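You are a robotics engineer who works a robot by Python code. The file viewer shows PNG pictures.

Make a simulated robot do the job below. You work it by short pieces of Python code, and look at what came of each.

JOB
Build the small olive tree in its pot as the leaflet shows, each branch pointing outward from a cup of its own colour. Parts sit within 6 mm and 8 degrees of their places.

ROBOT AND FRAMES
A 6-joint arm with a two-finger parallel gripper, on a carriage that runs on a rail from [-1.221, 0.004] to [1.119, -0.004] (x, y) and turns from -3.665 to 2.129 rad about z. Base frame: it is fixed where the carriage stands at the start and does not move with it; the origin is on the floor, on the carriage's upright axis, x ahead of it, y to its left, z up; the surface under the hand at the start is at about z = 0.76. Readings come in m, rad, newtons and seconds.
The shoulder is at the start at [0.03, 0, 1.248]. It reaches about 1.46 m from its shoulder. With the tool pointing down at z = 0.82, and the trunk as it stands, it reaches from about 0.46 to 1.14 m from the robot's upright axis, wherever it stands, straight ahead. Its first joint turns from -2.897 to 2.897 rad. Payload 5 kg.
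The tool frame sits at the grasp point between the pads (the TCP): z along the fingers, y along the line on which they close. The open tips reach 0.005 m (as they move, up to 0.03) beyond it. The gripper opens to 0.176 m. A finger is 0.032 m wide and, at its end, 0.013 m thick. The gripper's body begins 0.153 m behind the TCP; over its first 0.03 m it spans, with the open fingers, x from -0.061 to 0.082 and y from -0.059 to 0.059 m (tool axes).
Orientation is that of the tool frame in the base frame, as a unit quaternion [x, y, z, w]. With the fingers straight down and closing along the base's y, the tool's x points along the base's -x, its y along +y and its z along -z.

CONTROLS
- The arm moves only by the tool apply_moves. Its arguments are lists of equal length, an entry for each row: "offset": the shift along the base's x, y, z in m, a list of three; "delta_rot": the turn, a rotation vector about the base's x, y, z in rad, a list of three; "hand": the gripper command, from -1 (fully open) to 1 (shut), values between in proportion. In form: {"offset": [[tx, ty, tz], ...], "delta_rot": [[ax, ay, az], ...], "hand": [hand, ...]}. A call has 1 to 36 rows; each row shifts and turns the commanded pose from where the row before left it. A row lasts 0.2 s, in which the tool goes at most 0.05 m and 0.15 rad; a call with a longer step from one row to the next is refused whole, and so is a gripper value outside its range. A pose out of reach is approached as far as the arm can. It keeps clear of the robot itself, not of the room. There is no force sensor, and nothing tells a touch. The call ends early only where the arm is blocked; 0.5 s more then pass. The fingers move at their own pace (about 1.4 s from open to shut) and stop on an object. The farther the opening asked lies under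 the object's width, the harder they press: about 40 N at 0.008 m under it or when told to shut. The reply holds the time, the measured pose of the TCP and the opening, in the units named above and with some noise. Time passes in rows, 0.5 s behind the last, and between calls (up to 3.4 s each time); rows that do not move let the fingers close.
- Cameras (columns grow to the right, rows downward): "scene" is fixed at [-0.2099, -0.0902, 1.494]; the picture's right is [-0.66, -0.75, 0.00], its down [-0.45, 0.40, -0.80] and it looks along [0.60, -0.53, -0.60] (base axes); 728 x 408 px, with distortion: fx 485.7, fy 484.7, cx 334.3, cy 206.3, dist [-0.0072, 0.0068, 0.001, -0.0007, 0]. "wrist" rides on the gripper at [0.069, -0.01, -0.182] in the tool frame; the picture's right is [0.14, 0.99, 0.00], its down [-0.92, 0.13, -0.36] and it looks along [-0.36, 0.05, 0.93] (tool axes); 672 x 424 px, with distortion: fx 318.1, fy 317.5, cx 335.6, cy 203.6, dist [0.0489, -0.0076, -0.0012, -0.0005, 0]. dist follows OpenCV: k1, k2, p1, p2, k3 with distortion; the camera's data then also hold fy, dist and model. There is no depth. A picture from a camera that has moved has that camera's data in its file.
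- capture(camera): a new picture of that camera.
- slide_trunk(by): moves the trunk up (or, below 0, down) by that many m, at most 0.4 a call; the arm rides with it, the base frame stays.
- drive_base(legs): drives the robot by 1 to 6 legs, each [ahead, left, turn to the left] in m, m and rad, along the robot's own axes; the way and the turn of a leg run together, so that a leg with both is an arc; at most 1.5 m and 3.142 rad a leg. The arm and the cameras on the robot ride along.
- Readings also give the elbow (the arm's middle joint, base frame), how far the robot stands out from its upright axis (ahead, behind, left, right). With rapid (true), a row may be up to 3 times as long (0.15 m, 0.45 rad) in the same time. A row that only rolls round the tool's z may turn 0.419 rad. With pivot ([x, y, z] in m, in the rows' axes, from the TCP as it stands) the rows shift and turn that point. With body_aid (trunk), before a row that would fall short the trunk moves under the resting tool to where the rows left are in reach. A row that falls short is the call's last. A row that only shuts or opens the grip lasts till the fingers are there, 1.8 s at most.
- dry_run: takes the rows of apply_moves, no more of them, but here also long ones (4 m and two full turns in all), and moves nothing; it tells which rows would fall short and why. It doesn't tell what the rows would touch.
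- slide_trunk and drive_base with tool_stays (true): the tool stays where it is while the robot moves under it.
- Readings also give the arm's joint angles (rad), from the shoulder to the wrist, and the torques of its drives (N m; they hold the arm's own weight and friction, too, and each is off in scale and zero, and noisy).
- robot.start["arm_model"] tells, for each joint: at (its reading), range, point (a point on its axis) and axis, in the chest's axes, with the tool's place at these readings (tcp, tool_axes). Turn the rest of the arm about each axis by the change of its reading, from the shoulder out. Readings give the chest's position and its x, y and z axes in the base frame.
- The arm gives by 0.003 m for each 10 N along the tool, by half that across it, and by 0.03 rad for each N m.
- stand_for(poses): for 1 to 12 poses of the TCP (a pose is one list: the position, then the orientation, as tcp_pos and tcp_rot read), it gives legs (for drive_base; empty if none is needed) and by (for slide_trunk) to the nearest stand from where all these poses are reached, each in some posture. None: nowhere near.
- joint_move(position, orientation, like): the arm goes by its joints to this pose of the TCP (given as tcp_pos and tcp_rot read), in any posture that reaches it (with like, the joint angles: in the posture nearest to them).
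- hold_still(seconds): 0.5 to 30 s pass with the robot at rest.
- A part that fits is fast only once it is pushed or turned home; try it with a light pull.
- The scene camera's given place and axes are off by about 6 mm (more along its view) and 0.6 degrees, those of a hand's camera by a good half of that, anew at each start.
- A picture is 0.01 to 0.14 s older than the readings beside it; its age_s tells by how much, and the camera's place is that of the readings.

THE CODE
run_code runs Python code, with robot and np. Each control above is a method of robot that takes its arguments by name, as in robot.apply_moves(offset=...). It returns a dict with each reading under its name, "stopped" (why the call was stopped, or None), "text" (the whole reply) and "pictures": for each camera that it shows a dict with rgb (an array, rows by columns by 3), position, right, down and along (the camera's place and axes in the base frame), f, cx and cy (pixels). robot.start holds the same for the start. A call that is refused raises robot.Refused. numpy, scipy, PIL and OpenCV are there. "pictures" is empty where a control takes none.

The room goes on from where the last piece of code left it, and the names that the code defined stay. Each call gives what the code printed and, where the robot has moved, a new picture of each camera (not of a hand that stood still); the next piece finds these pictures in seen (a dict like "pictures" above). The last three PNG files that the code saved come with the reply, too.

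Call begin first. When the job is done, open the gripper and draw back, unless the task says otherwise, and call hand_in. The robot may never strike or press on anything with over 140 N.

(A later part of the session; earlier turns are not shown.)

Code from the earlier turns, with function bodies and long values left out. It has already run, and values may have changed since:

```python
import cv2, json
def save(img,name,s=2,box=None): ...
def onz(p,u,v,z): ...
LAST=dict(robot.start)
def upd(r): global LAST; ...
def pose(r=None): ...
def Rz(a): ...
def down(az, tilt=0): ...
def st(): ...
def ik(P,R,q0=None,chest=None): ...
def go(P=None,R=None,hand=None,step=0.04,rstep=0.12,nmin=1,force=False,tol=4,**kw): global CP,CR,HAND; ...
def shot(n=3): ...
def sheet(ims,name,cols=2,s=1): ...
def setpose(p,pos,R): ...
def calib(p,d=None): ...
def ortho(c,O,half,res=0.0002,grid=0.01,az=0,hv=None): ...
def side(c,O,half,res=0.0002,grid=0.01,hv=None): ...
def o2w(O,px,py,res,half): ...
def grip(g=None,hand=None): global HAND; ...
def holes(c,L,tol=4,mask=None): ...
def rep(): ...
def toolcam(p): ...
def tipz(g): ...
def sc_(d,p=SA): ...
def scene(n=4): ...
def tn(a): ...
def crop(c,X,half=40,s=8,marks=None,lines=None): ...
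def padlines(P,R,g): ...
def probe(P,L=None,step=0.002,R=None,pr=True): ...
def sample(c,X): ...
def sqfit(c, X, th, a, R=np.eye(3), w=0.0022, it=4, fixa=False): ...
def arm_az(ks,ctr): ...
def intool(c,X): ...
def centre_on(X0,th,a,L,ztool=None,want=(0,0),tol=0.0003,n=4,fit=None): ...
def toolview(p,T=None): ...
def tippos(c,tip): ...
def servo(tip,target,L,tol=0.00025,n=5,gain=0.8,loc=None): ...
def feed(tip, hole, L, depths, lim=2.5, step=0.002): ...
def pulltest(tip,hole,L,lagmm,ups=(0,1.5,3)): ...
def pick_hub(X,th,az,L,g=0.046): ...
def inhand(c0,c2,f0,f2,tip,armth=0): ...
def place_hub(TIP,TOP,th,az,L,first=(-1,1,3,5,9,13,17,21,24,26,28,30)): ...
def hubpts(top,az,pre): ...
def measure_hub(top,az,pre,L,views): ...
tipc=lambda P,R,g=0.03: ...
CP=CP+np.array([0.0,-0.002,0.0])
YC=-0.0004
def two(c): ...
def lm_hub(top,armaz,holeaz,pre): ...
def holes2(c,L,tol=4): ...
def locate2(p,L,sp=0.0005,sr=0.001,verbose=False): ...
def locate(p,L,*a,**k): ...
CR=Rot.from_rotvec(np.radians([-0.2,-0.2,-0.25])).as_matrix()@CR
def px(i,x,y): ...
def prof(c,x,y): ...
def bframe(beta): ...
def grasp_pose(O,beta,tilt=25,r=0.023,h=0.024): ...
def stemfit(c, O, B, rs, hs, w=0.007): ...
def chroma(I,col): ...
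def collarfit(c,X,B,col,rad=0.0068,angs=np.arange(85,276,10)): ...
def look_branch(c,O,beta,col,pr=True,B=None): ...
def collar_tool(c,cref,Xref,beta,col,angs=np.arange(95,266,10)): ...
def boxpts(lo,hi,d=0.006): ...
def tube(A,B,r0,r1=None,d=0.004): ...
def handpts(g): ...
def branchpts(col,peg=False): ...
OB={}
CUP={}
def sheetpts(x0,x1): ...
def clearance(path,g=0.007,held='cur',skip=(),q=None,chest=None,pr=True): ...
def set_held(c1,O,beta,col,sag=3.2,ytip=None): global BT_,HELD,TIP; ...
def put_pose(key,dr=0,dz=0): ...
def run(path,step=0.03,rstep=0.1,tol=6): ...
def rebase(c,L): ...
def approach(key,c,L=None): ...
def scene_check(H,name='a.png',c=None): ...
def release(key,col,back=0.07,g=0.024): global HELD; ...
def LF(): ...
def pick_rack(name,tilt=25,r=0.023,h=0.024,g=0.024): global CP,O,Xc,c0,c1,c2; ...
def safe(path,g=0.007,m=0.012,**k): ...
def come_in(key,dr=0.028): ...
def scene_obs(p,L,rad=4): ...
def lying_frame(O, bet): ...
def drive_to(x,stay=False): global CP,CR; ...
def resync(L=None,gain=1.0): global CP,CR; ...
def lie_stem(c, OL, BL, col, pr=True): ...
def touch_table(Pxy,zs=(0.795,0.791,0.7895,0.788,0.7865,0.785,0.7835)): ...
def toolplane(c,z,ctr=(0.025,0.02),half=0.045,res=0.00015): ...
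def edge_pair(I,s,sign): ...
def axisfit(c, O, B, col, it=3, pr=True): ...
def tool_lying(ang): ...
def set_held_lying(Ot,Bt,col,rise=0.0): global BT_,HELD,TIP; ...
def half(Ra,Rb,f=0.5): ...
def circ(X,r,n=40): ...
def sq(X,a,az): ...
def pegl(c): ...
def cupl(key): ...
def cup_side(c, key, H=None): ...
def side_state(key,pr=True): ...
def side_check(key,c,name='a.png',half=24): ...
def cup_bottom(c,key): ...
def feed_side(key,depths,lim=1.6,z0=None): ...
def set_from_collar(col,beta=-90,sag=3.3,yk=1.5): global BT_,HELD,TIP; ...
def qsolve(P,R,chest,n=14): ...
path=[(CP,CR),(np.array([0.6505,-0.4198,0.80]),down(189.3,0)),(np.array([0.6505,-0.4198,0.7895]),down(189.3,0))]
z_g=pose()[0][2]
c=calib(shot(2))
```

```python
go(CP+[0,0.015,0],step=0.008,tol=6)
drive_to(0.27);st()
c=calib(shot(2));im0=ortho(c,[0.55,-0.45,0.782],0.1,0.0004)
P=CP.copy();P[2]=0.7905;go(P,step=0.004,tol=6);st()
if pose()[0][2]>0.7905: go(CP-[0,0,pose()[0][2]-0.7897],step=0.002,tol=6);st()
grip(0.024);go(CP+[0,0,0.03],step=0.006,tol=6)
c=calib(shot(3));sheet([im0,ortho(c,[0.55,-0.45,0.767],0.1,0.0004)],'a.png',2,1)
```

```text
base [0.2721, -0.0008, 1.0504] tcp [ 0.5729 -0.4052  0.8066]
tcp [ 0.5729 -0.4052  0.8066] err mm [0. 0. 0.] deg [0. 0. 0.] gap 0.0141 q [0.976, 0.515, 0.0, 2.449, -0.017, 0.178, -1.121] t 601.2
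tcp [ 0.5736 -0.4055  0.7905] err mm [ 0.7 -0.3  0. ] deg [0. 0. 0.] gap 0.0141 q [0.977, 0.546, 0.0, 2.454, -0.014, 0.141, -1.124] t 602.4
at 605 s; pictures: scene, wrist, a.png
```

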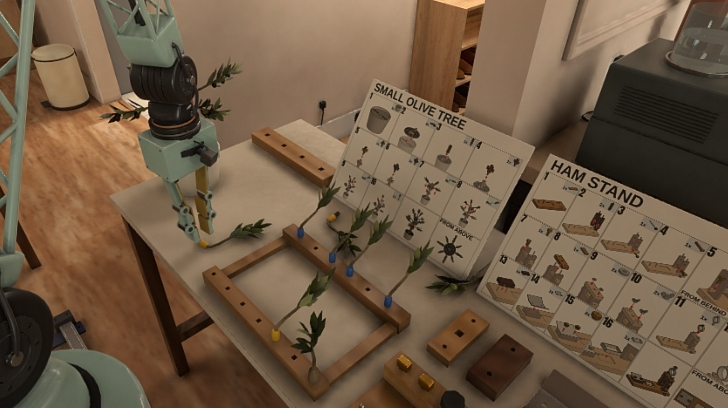

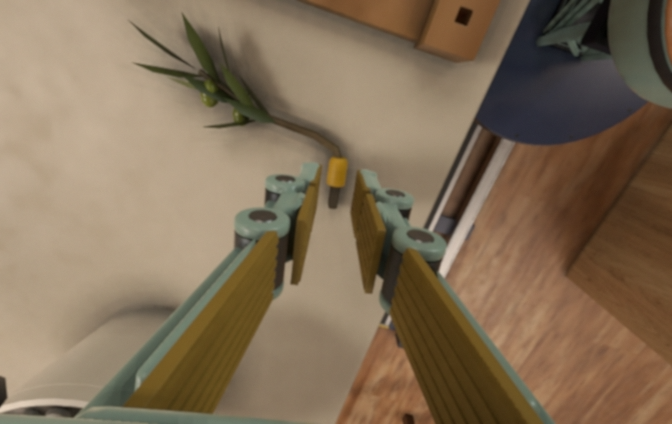

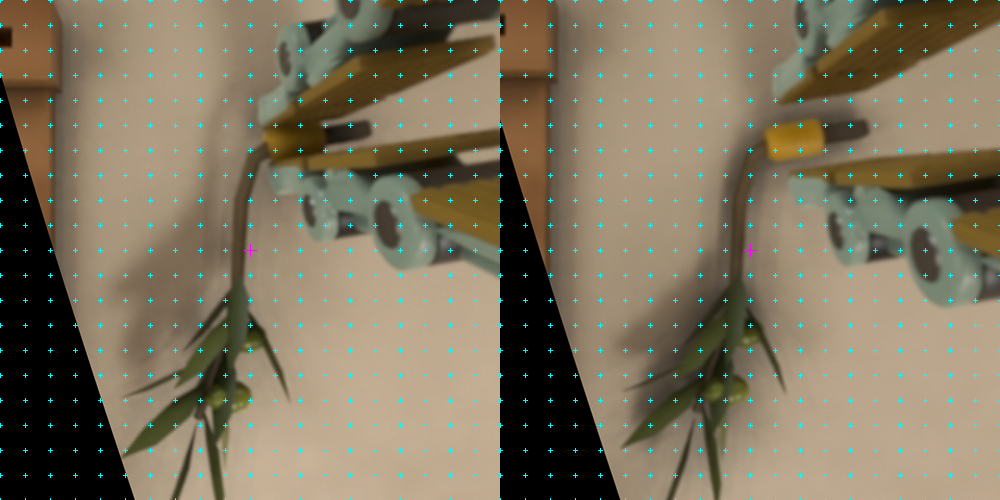

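```python
cA=c
OL=np.array([0.579,-0.4045,0.767]);BL=lying_frame(OL,-80.5);OB['lieY1']=OL+branchpts('y',True)@BL.T
go(CP+[0,0,0.06],step=0.02,tol=6);drive_to(0.19,True)
path=[(CP,CR),(np.array([0.555,-0.43,0.88]),down(137,0)),(np.array([0.546,-0.443,0.86]),down(86,0))]
safe(path,0.024,skip=('lieY1',));run(path);c=resync();st()
mid,az=lie_stem(c,OL,BL,'y')
sheet([ortho(cA,[0.55,-0.47,0.767],0.1,0.0003),ortho(c,[0.55,-0.47,0.767],0.1,0.0003)],'a.png',2,1);cB=c
```

```text
base [0.1892, -0.0013, 1.0499] tcp [ 0.5748 -0.4056  0.8796]
clear: {'hand-br_r2': (14, [0.546, -0.443, 0.86])} min|q6| 0.39 q end [ 0.93  0.46  0.    2.29 -0.    0.39  0.71]
locate2 ['k0', 'k1', 'k3', 'k4'] res 0.11 [ 0.35  1.17 -0.34] [ 0.11 -0.02  0.08]
resync [-0.3  1.9 -0.1] [ 0.21  0.01 -0.27]
tcp [ 0.5452 -0.4422  0.8608] err mm [-0.5 -1.1  0.9] deg [-0.13  0.07 -0.1 ] gap 0.0234 q [0.934, 0.463, 0.0, 2.293, 0.002, 0.389, 0.71] t 612.9
stem [-2.2 -1.9 -1.9 -1.8 -1.6] [6.4 5.8 5.4 5.3 5.2] mid [ 0.5449 -0.4431  0.767 ] az -93.7 in tool [-2.4 -0.6 92.9]
at 613 s; pictures: scene, wrist, a.png
```

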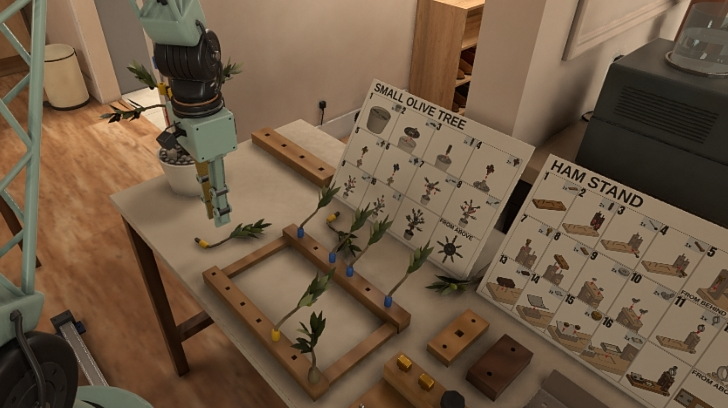

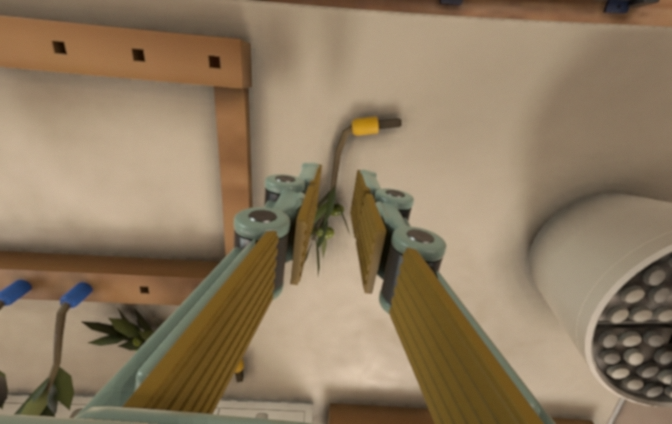

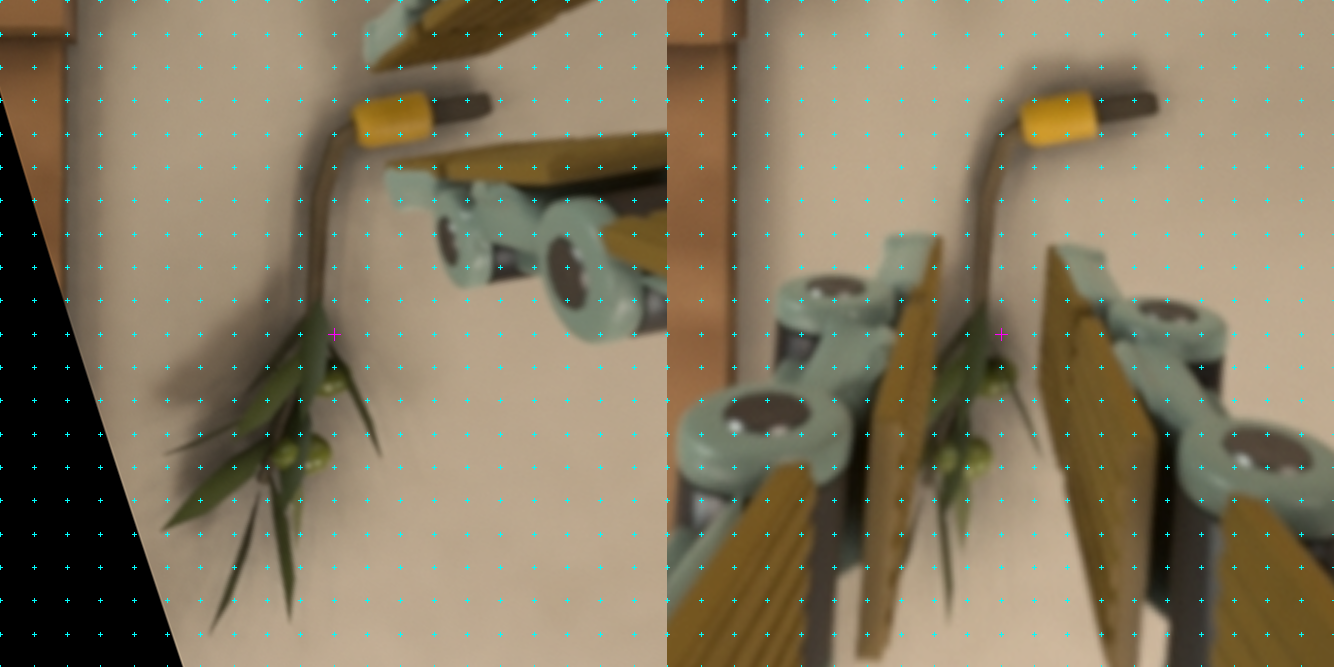

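```python
s_=scene(10)
grip(0.016)
R=down(az+180,0);P=np.array([mid[0],mid[1],0.812])-R[:,1]*YC
clearance([(CP,CR),(P,R),(P-[0,0,.024],R)],0.016,skip=('lieY1',))
go(P,R,step=0.012,tol=6);c=locate2(shot(3),LF(),verbose=True);mid,az=lie_stem(c,OL,BL,'y');st()
sheet([ortho(s_,[0.55,-0.47,0.767],0.1,0.0003),ortho(c,[0.55,-0.47,0.767],0.1,0.0003)],'a.png',2,1)
```

```text
clear: {'hand-br_r2': (14, [0.545, -0.443, 0.788]), 'hand-table': (0, [0.545, -0.443, 0.788]), 'arm-br_r2': (37, [0.545, -0.443, 0.788])} min|q6| 0.24 q end [0.94 0.58 0.   2.32 0.   0.24 0.7 ]
locate2 ['k1', 'k3', 'k4'] res 0.12 [ 0.21  0.9  -0.4 ] [ 0.1  -0.04  0.17]
stem [-1.8 -1.7 -1.5 -1.4 -1.4] [5.2 5.  5.  4.8 4.8] mid [ 0.5452 -0.4431  0.767 ] az -94.0 in tool [-0.3  0.4 45.1]
tcp [ 0.5455 -0.4441  0.8139] err mm [ 0.2 -1.   1.9] deg [ 0.17  0.16 -0.24] gap 0.0156 q [0.937, 0.541, 0.0, 2.313, 0.0, 0.291, 0.698] t 614.8
at 615 s; pictures: scene, wrist, a.png
```

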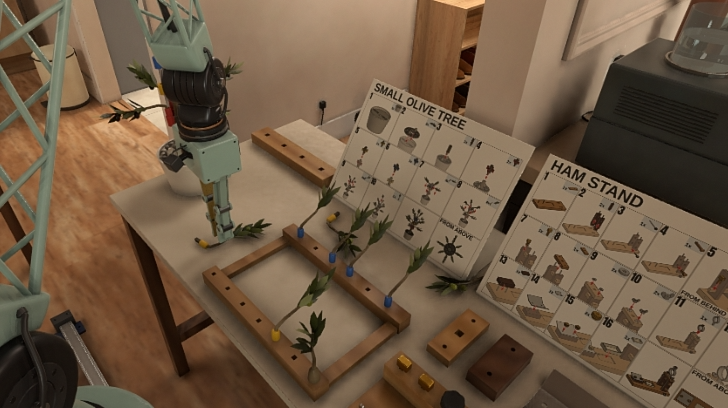

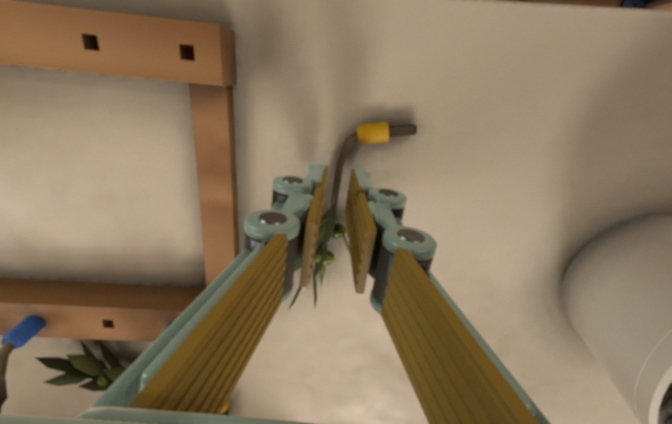

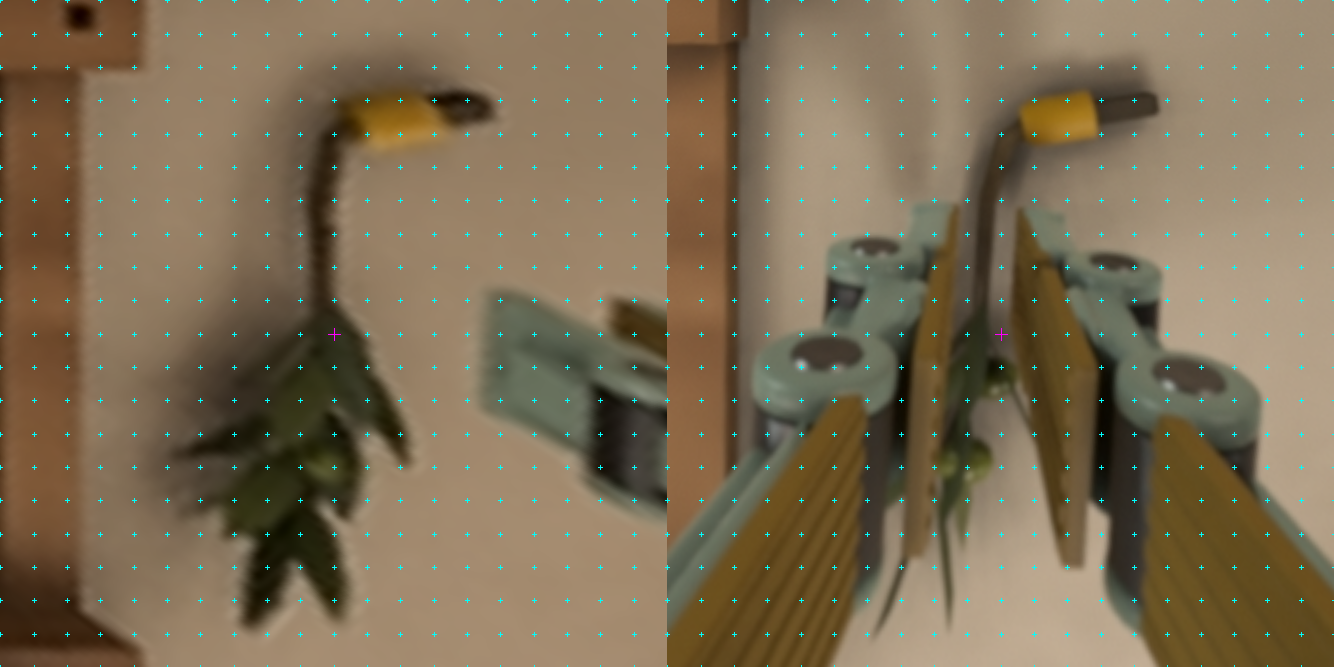

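```python
R=down(az+180,0);dy=intool(c,mid)[1]-YC
P=CP+CR[:,1]*dy*0.6;P[2]=0.793;go(P,R,step=0.006,tol=6)
c=locate2(shot(2),LF(),verbose=True);print(c['T'][0],pose()[0])
go(CP-[0,0,c['T'][0][2]-0.7885],step=0.002,tol=6);c0=locate2(shot(3),LF(),verbose=True);print(c0['T'][0],pose()[0],intool(c0,mid)*1000)
grip(0.011);grip(hand=1.0);upd(robot.hold_still(seconds=0.5));print(LAST['finger_gap'])
c1=locate2(shot(3),LF(),verbose=True);zt_=c1['T'][0][2]-0.767
go(CP+[0,0,0.012],step=0.003,tol=6);c2=locate2(shot(4),LF(),verbose=True);print(LAST['finger_gap'],zt_)
Oi=intool(c1,OL);print('O in tool',Oi*1000)
Ot,Bt=axisfit(toolview(c2),[Oi[0],Oi[1],zt_],tool_lying(14),'y')
sheet([toolplane(c_,zt_,0.05,0.0002) if False else crop(c_,c_['T'][0]+c_['T'][1]@[0.025,0.015,zt_],60,5) for c_ in (c0,c1,c2)],'a.png',3,1)
```

```text
locate2 ['k1', 'k3', 'k4'] res 0.11 [ 0.11  1.51 -0.42] [ 0.09 -0.04  0.15]
[ 0.5457 -0.4438  0.7927] [ 0.5461 -0.4458  0.793 ]
locate2 ['k1', 'k3', 'k4'] res 0.13 [ 0.71  0.43 -0.75] [ 0.07 -0.05  0.17]
[ 0.5457 -0.4437  0.7887] [ 0.5453 -0.4438  0.7895] [ 0.4697 -0.4804 21.6681]
0.007
locate2 ['k1', 'k3', 'k4'] res 0.09 [ 0.53  0.18 -0.44] [ 0.08 -0.03  0.13]
locate2 ['k1', 'k3', 'k4'] res 0.1 [ 0.25  0.75 -0.46] [ 0.1  -0.04  0.11]
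0.007 0.021466285253793127
O in tool [41.3672 30.6628 21.5181]
axis res [ 0.11  0.17  0.08 -0.03 -0.18 -0.06 -0.02 -0.08  0.01] w [13.6 13.6 13.5 13.1 12.9  7.5  7.5  7.5  7.4] O [42.1  29.66 21.47] up [-0.238  -0.9713  0.    ]
at 620 s; pictures: scene, wrist, a.png
```

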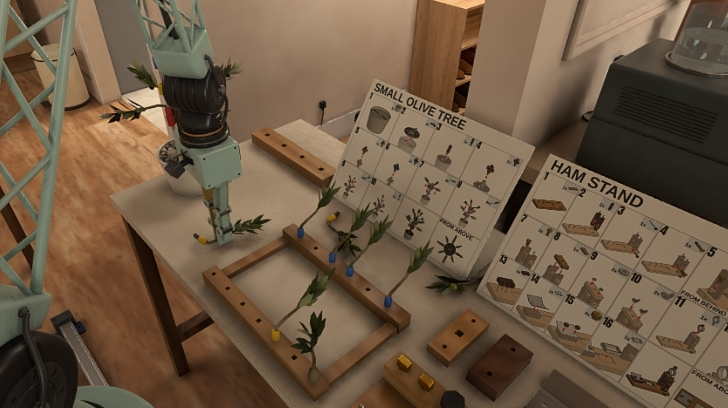

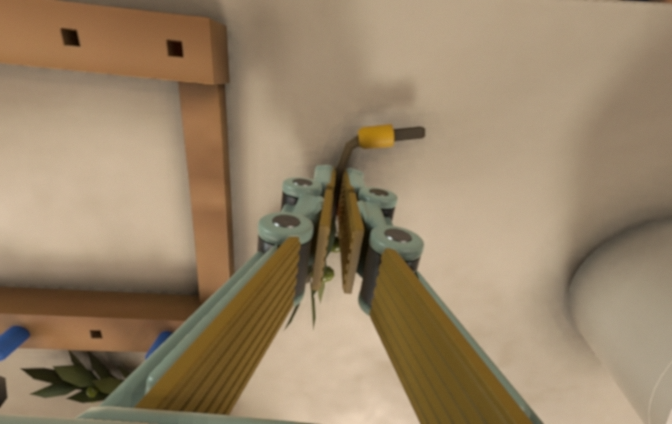

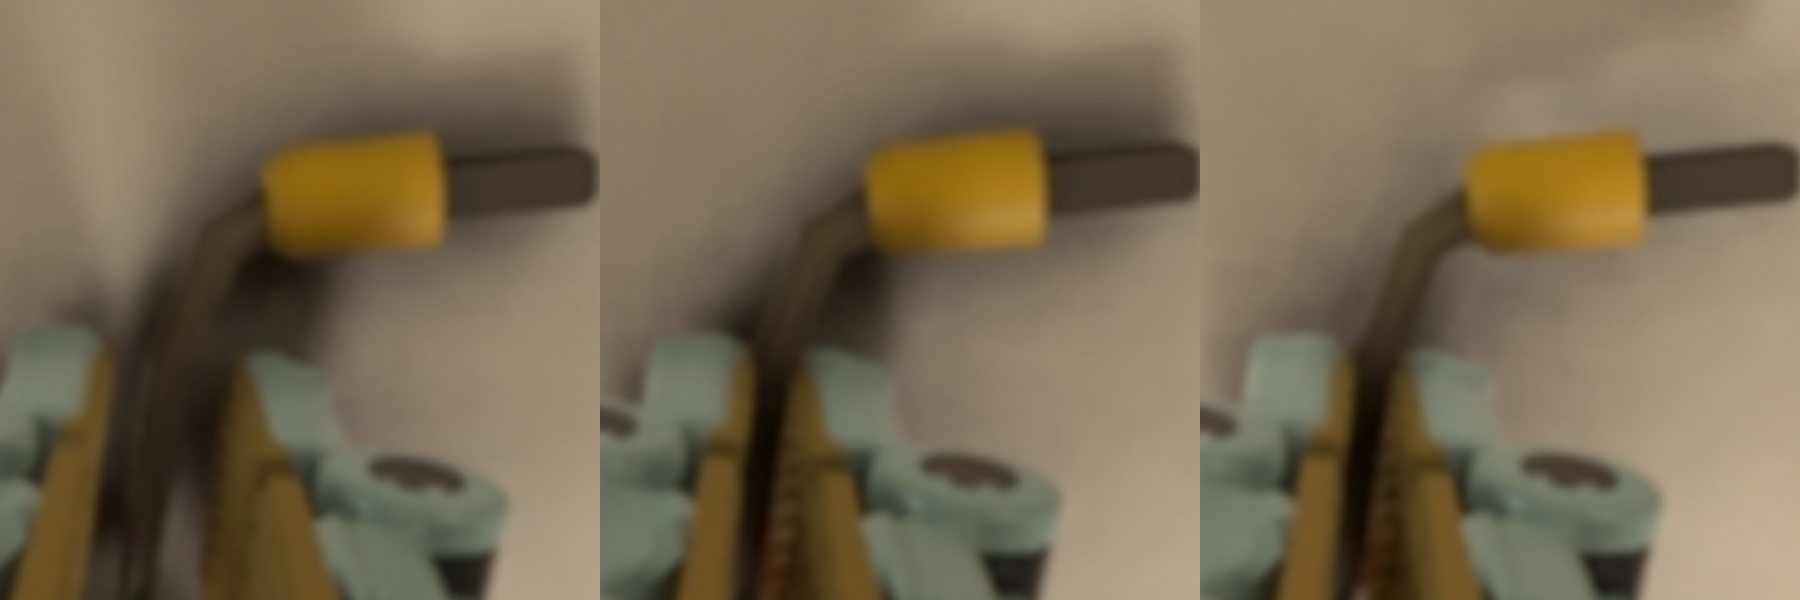

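```python
set_held_lying(Ot,Bt,'y',3.0);TIP=Ot-Bt[:,2]*0.0193;OB.pop('lieY1');key='y3'
Pf,Rf=put_pose(key,0.035,0.004);Ra=down(120,0)
path=[(CP,CR),(CP+[0,0.01,0.06],CR),(np.array([0.52,-0.38,0.95]),CR),(np.array([0.53,-0.34,1.15]),down(100,0)),(np.array([0.66,-0.33,1.22]),Ra),(np.array([0.84,-0.38,1.24]),half(Ra,Rf)),(Pf+[0.02,0.02,0.09],Rf),(Pf,Rf)]
b=clearance(path,0.007)
clearance([put_pose(key,0.035,0.004),put_pose(key,0,0.004),put_pose(key,0,-0.0195)],0.007,q=ik(Pf,Rf,[0.34,0.88,0,1.64,-1.28,1.77,1.23])[0]);
```

```text
clear: {'hand-table': (26, [0.546, -0.441, 0.813]), 'hand-br_r2': (16, [0.546, -0.441, 0.813]), 'held-table': (7, [0.546, -0.441, 0.813]), 'held-rack': (39, [0.546, -0.441, 0.813]), 'held-tree': (24, [0.888, -0.562, 1.098]), 'hand-br_r0': (14, [0.888, -0.562, 1.098])} min|q6| 0.29 q end [ 0.34  0.98  0.    1.31 -1.3   1.87  1.  ]
clear: {'hand-tree': (11, [0.861, -0.54, 1.074]), 'hand-br_r0': (1, [0.861, -0.54, 1.074]), 'held-tree': (2, [0.861, -0.54, 1.074]), 'held-br_r3': (30, [0.861, -0.54, 1.074]), 'held-br_r0': (30, [0.861, -0.54, 1.074])} min|q6| 1.85 q end [ 0.33  0.96  0.    1.42 -1.26  1.85  1.1 ]
at 620 s; pictures: none, as the robot has not moved
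```

```python
run(path[:-1]);go(Pf+[0,0,0.02],Rf,step=0.02,tol=6);st()
c=calib(shot(3));s_=scene(8)
L_=pegl(c)+cupl(key)
save(crop(c,CUP[key][0]+[0,0,0.02],110,4,lines=L_),'a.png');sheet([crop(s_,[0.87,-0.5,1.05],90,5)],'b.png',1,1)
```

```text
tcp [ 0.8859 -0.5624  1.1191] err mm [-1.6 -0.3  1.2] deg [0.03 0.42 0.12] gap 0.007 q [0.34, 0.96, 0.0, 1.314, -1.307, 1.874, 0.976] t 630.8
at 631 s; pictures: scene, wrist, a.png, b.png
```

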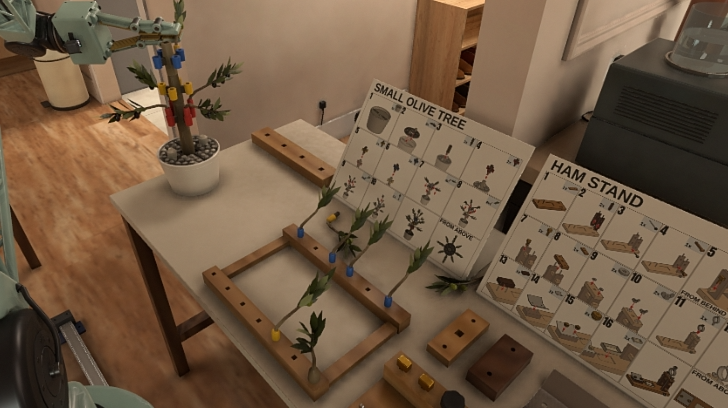

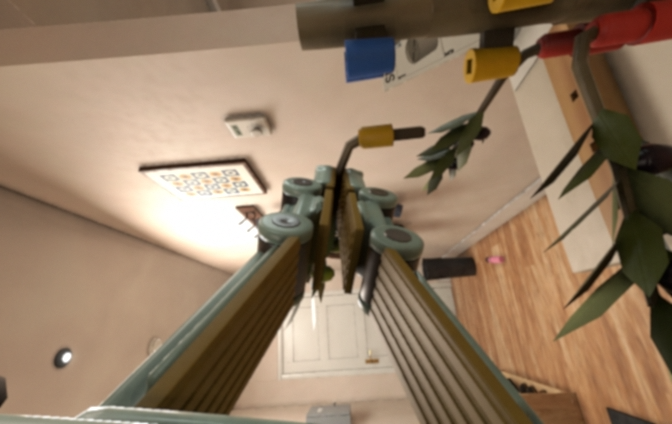

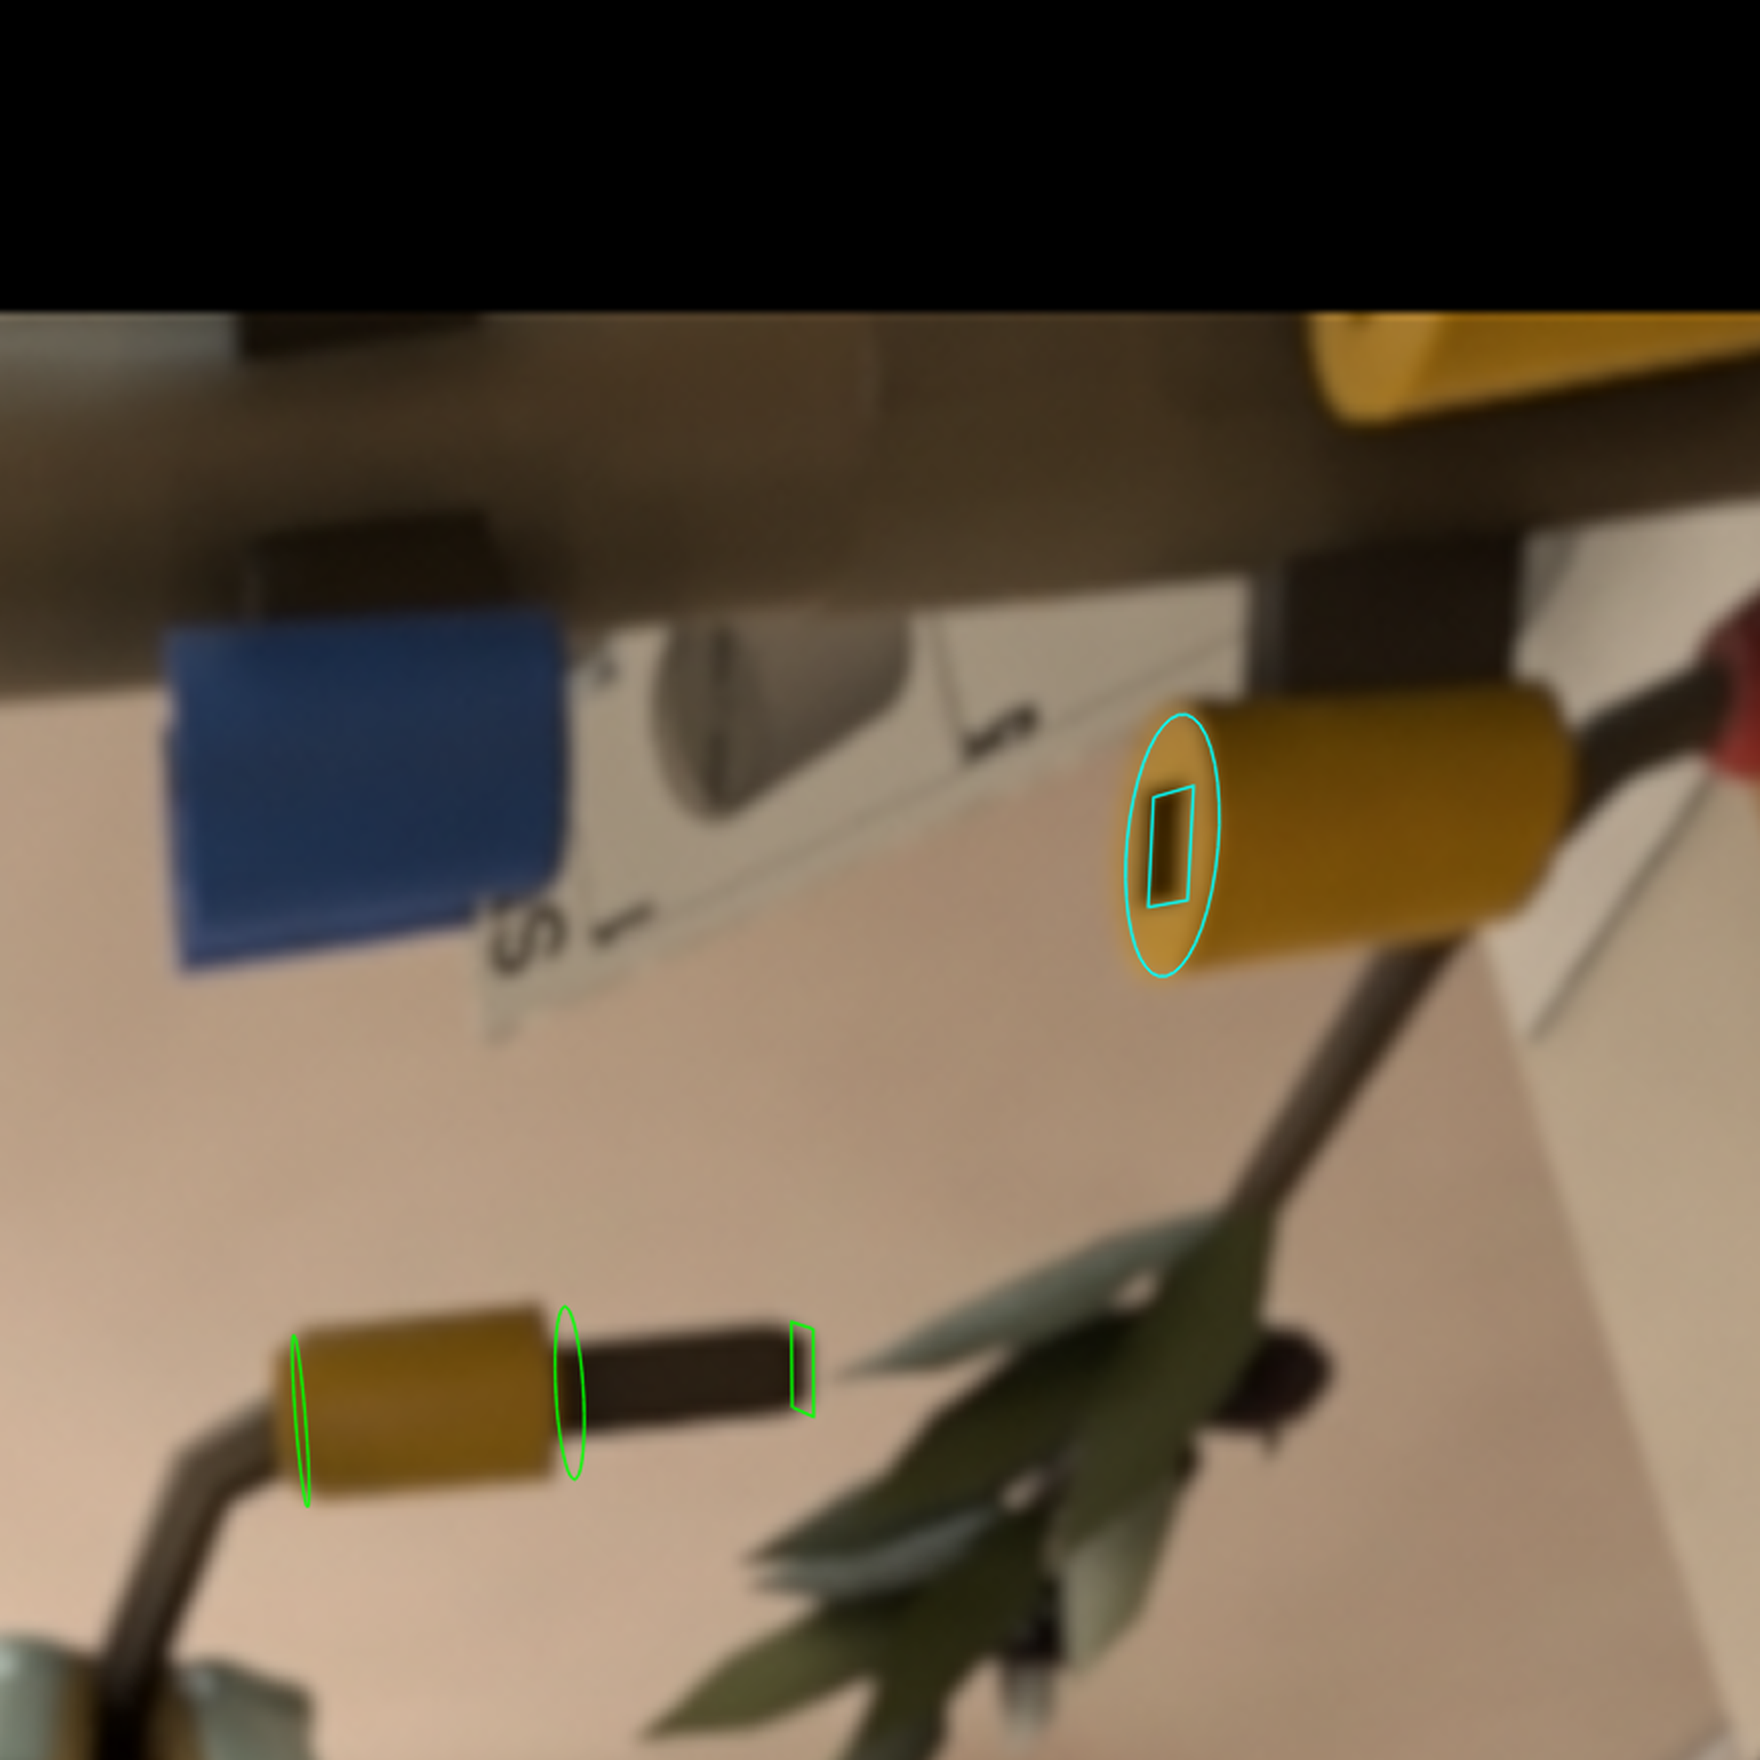

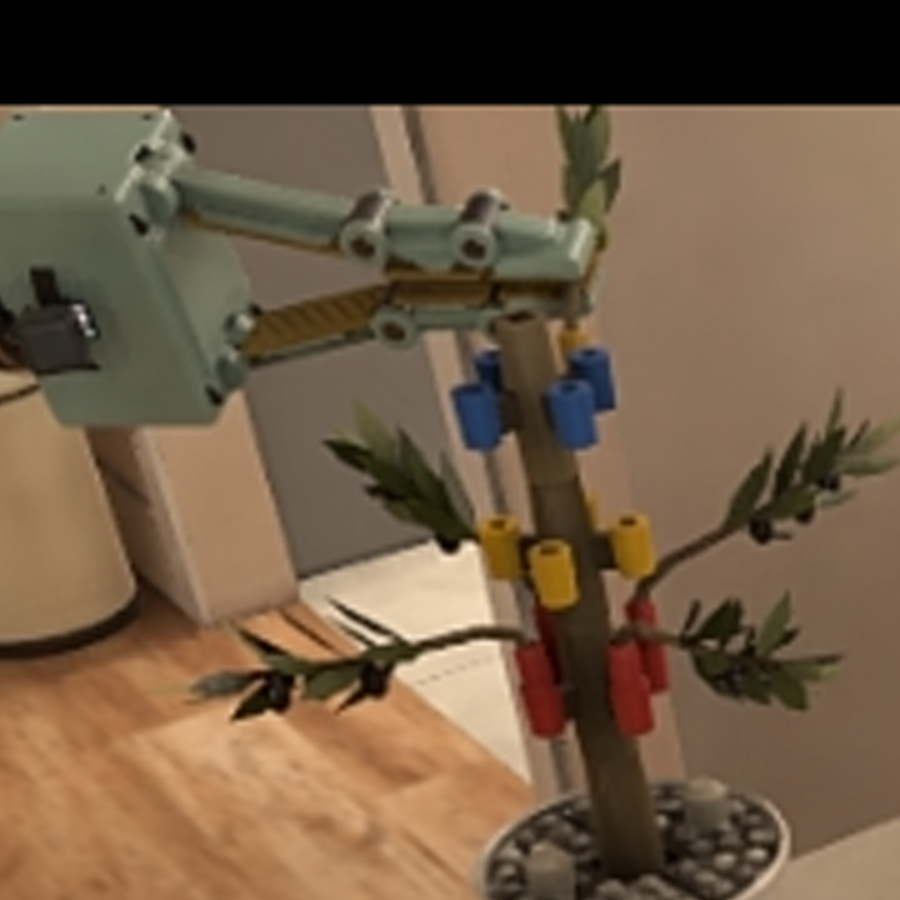

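```python
def onplane(c,uv,O,n):
    X=onz(c,uv,c['position'][2]-0.1) if False else None
    u=cv2.undistortPoints(np.array([[uv]],float),np.array([[c['f'],0,c['cx']],[0,c.get('fy',c['f']),c['cy']],[0,0,1]]),np.array(c['dist'],float))[0,0]
    d=np.array(c['right'])*u[0]+np.array(c['down'])*u[1]+np.array(c['along']);p=np.array(c['position'])
    return p+d*((O-p)@n)/(d@n)
X0,b0=CUP['r0'];tips=[]
for uv in [(535,195),(562,195),(547,248),(566,305),(557,338),(600,115),(640,260)]:
    X=onplane(c,uv,X0,Rz(b0)[:,1]);tips.append(X);print(X.round(4),(Rz(b0).T@(X-X0)*1000).round(0))
Pe,Re=put_pose(key,0,-0.0195)
for X in tips[:5]: print('in tool',(Re.T@(X-Pe)*1000).round(0),'dist',round(1000*np.linalg.norm(Pe+handpts(0.007)@Re.T-X,axis=1).min()))
Ot2,Bt2=axisfit(toolview(c),Ot,Bt,'y')
```

```text
[ 0.9127 -0.5032  1.0398] [85.  0. 74.]
[ 0.9137 -0.5031  1.0303] [86. -0. 65.]
[ 0.9338 -0.5012  1.0427] [107.   0.  77.]
[ 0.9531 -0.4994  1.0436] [126.  -0.  78.]
[ 0.9626 -0.4984  1.05  ] [136.   0.  85.]
[ 0.8782 -0.5066  1.0026] [51. -0. 37.]
[ 0.9401 -0.5006  1.0153] [113.   0.  50.]
in tool [ -5.  37. -62.] dist 6
in tool [ -3.  46. -63.] dist 15
in tool [-19.  37. -78.] dist 4
in tool [-32.  40. -92.] dist 14
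in tool [ -40.   35. -100.] dist 22
axis res [-0.   -0.01 -0.05  0.04 -0.01  0.05 -0.    0.02 -0.04] w [12.3 12.2 12.2 12.1 11.9  7.1  7.   7.1  6.9] O [42.18 28.95 21.47] up [-0.2318 -0.9728  0.    ]
at 631 s; pictures: none, as the robot has not moved
```

```python
Ot=(Ot+Ot2)/2;Ot[0]=Ot2[0];set_held_lying(Ot,Bt2,'y',3.0);TIP=Ot-Bt2[:,2]*0.0193
go(*put_pose(key,0.02,0.006),step=0.008,tol=6);go(*put_pose(key,0.0,0.005),step=0.005,tol=6)
c,d=side_state(key);st();side_check(key,c)
```

```text
cup r 0.40 w 15.9 hole r 0.10 z 0.66 w 6.5 tip-cup (r,t,z) [-1.03 -3.07  5.64] e [-0.8 -2.7  1.3]
tcp [ 0.8601 -0.5412  1.1002] err mm [-0.8 -1.2  1.8] deg [-0.02  0.09  0.48] gap 0.007 q [0.326, 0.934, 0.0, 1.429, -1.272, 1.857, 1.068] t 633.2
at 633 s; pictures: scene, wrist, a.png
```

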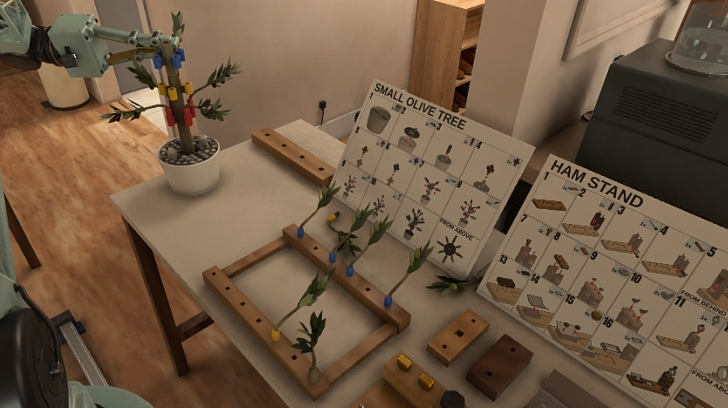

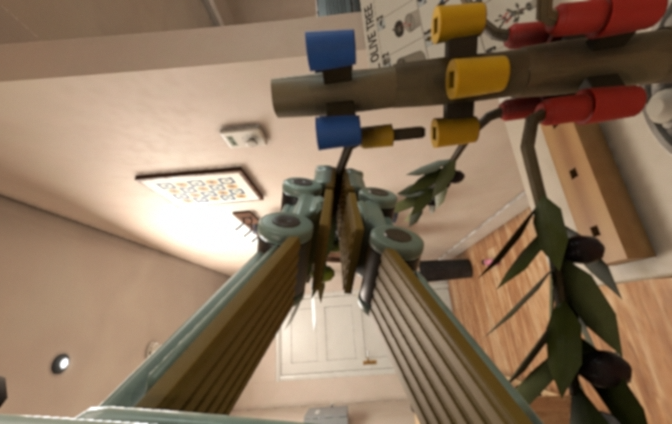

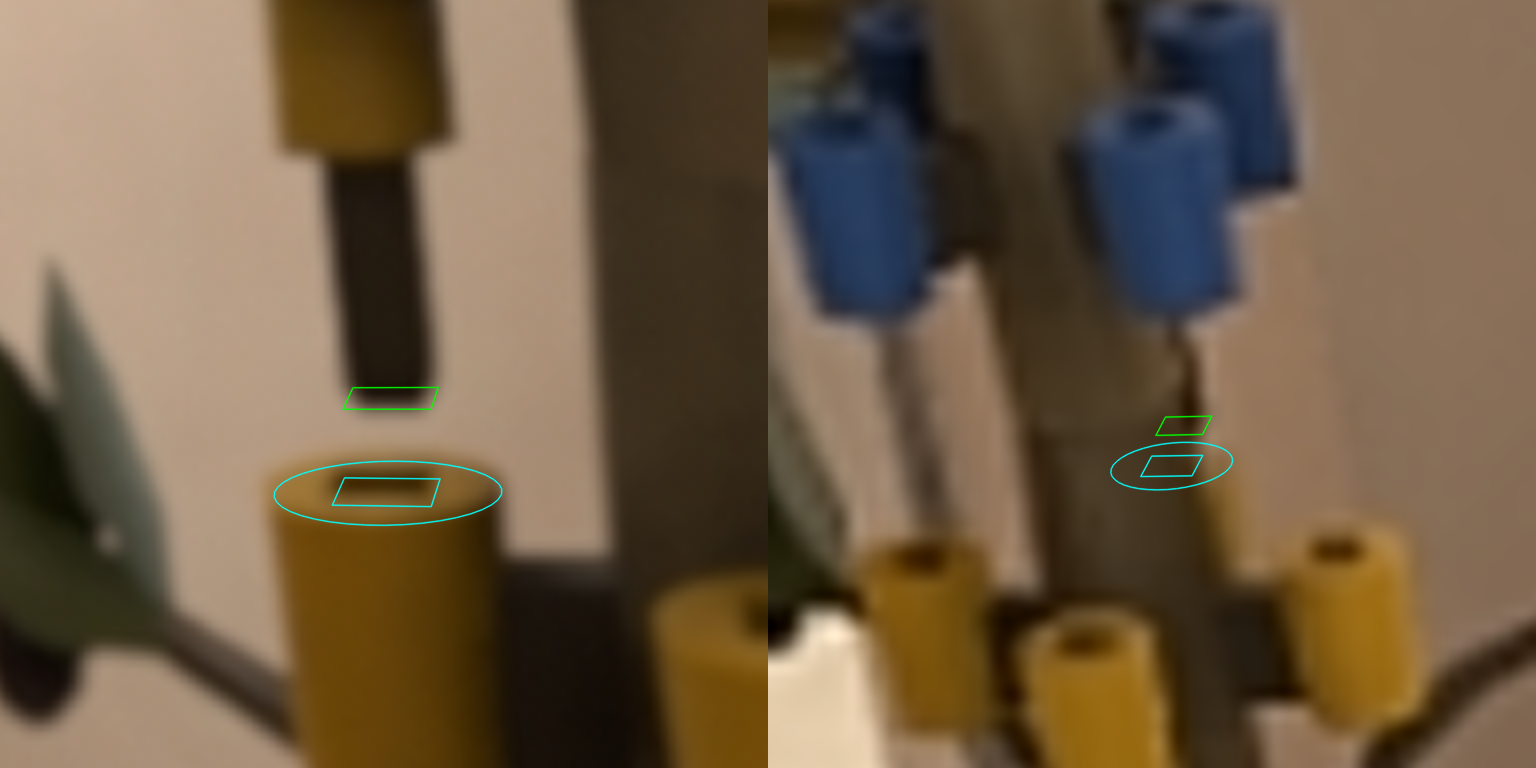

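```python
B=Rz(CUP[key][1]);go(CP+B@[0.0009,0.0022,-0.002],step=0.002,tol=7)
c,d=side_state(key);st();side_check(key,c,half=16)
```

```text
cup r 0.69 w 16.0 hole r 0.38 z -0.31 w 6.4 tip-cup (r,t,z) [-0.17 -1.53  3.4 ] e [-0.5 -3.3  0. ]
tcp [ 0.861  -0.5413  1.0965] err mm [-2.  -2.4  0.1] deg [-0.23  0.16  0.27] gap 0.007 q [0.325, 0.939, 0.0, 1.422, -1.271, 1.859, 1.066] t 634.0
at 634 s; pictures: scene, wrist, a.png
```

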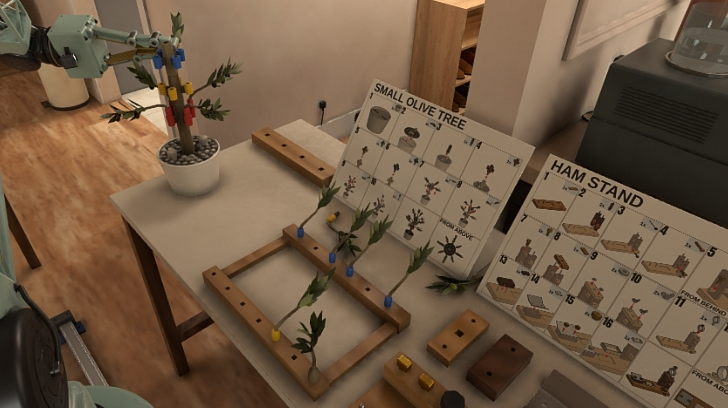

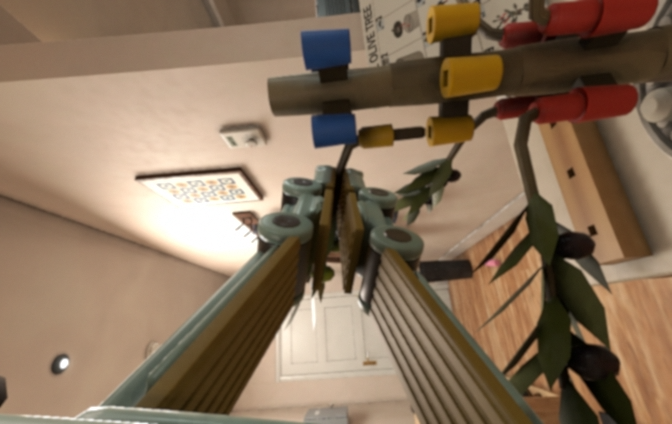

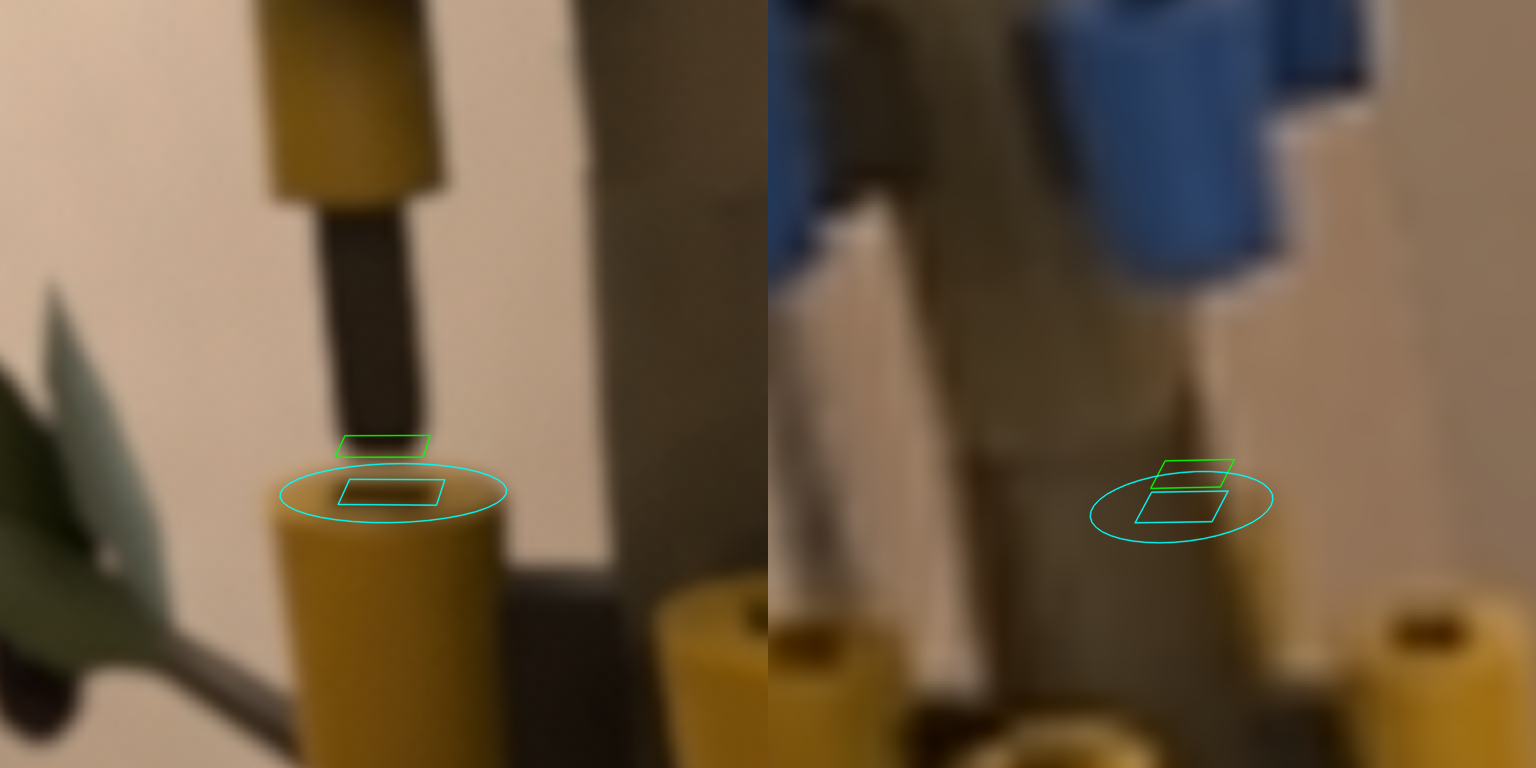

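```python
Pk=CP.copy()
path=[(CP,CR),(CP+B@[0.025,0,0.004],CR),(CP+B@[0.03,-0.012,0.006],CR)]
clearance(path);run(path,step=0.008,tol=7)
c=calib(shot(4));s_=scene(12);T=tippos(c,TIP)
sheet([crop(s_,T+[0,0,0.012],20,20,lines=pegl(c)),side(s_,T+[0,0,0.012],0.04,0.0001,0.005)],'a.png',2,1)
```

```text
clear: {'hand-tree': (28, [0.873, -0.547, 1.098]), 'hand-br_r0': (16, [0.878, -0.567, 1.102]), 'held-tree': (7, [0.873, -0.547, 1.098])} min|q6| 1.86 q end [ 0.35  0.97  0.    1.33 -1.3   1.86  1.  ]
at 636 s; pictures: scene, wrist, a.png
```

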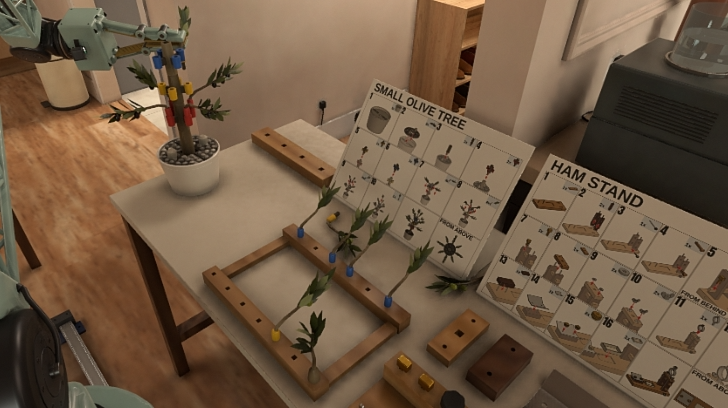

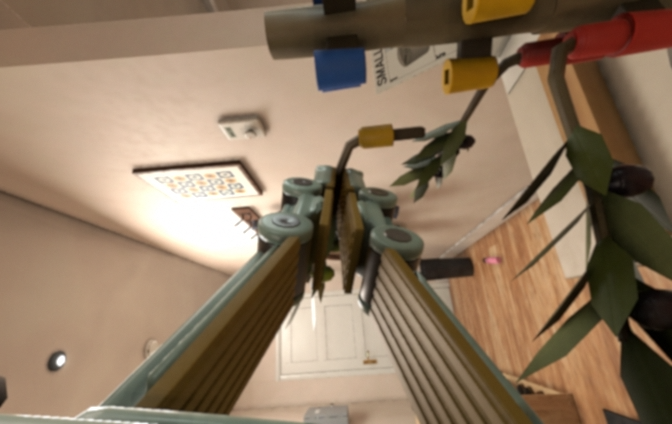

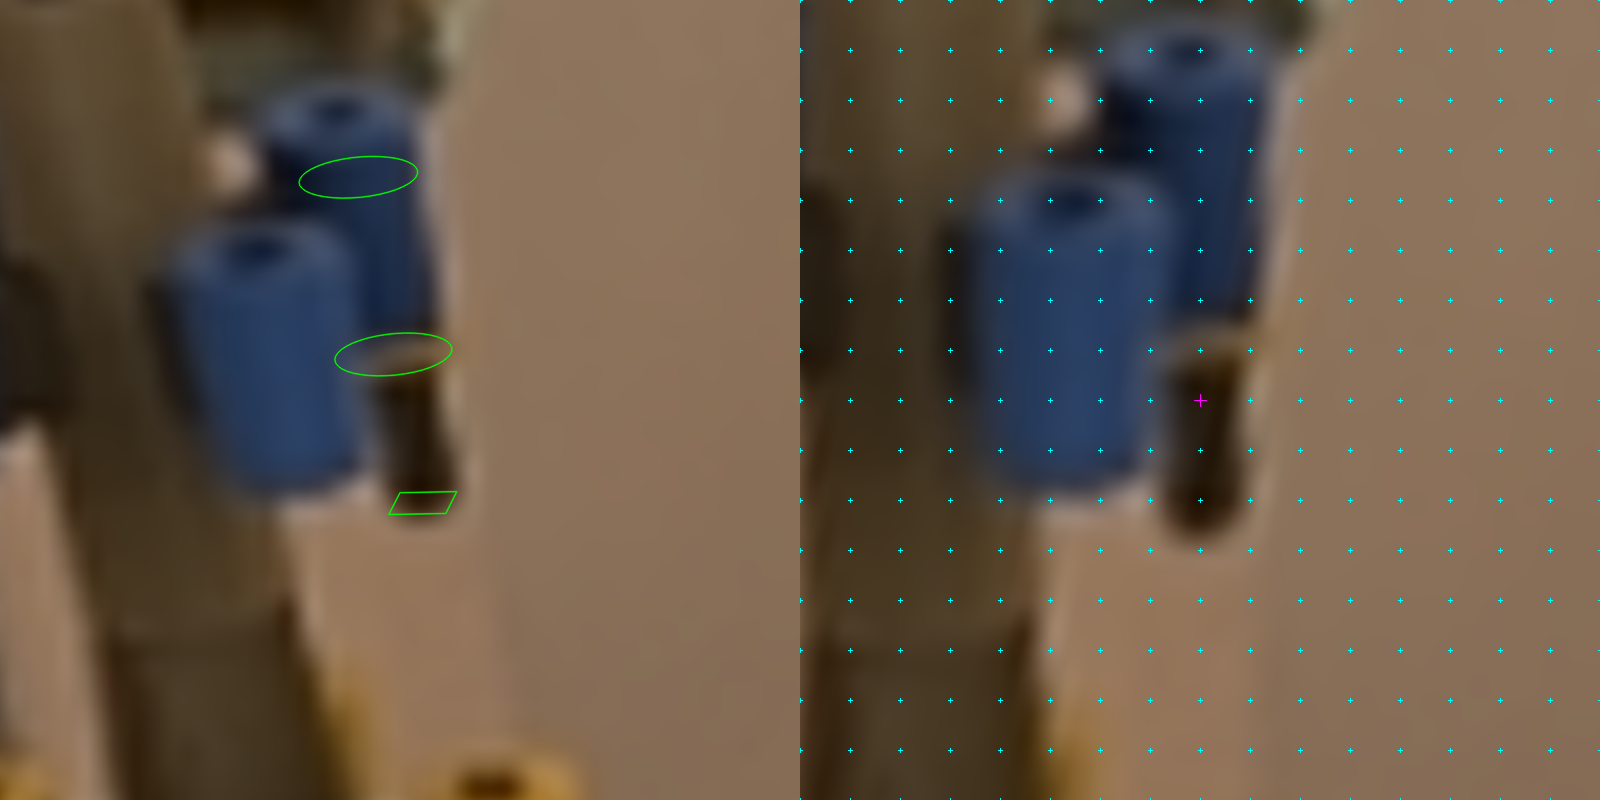

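```python
go(Pk+B@[0.025,0.0005,0.003],step=0.008,tol=7);go(Pk+B@[0,0.0005,0],step=0.005,tol=7)
for i in range(2): c,d=side_state(key)
side_check(key,c,half=16)
```

```text
cup r 0.19 w 16.1 hole r -0.07 z -0.41 w 6.4 tip-cup (r,t,z) [-0.12  0.56  3.93] e [-1.  -1.9  0.5]
cup r 0.19 w 16.1 hole r -0.03 z -0.42 w 6.4 tip-cup (r,t,z) [-0.11  0.56  3.93] e [-1.  -1.9  0.5]
at 638 s; pictures: scene, wrist, a.png
```

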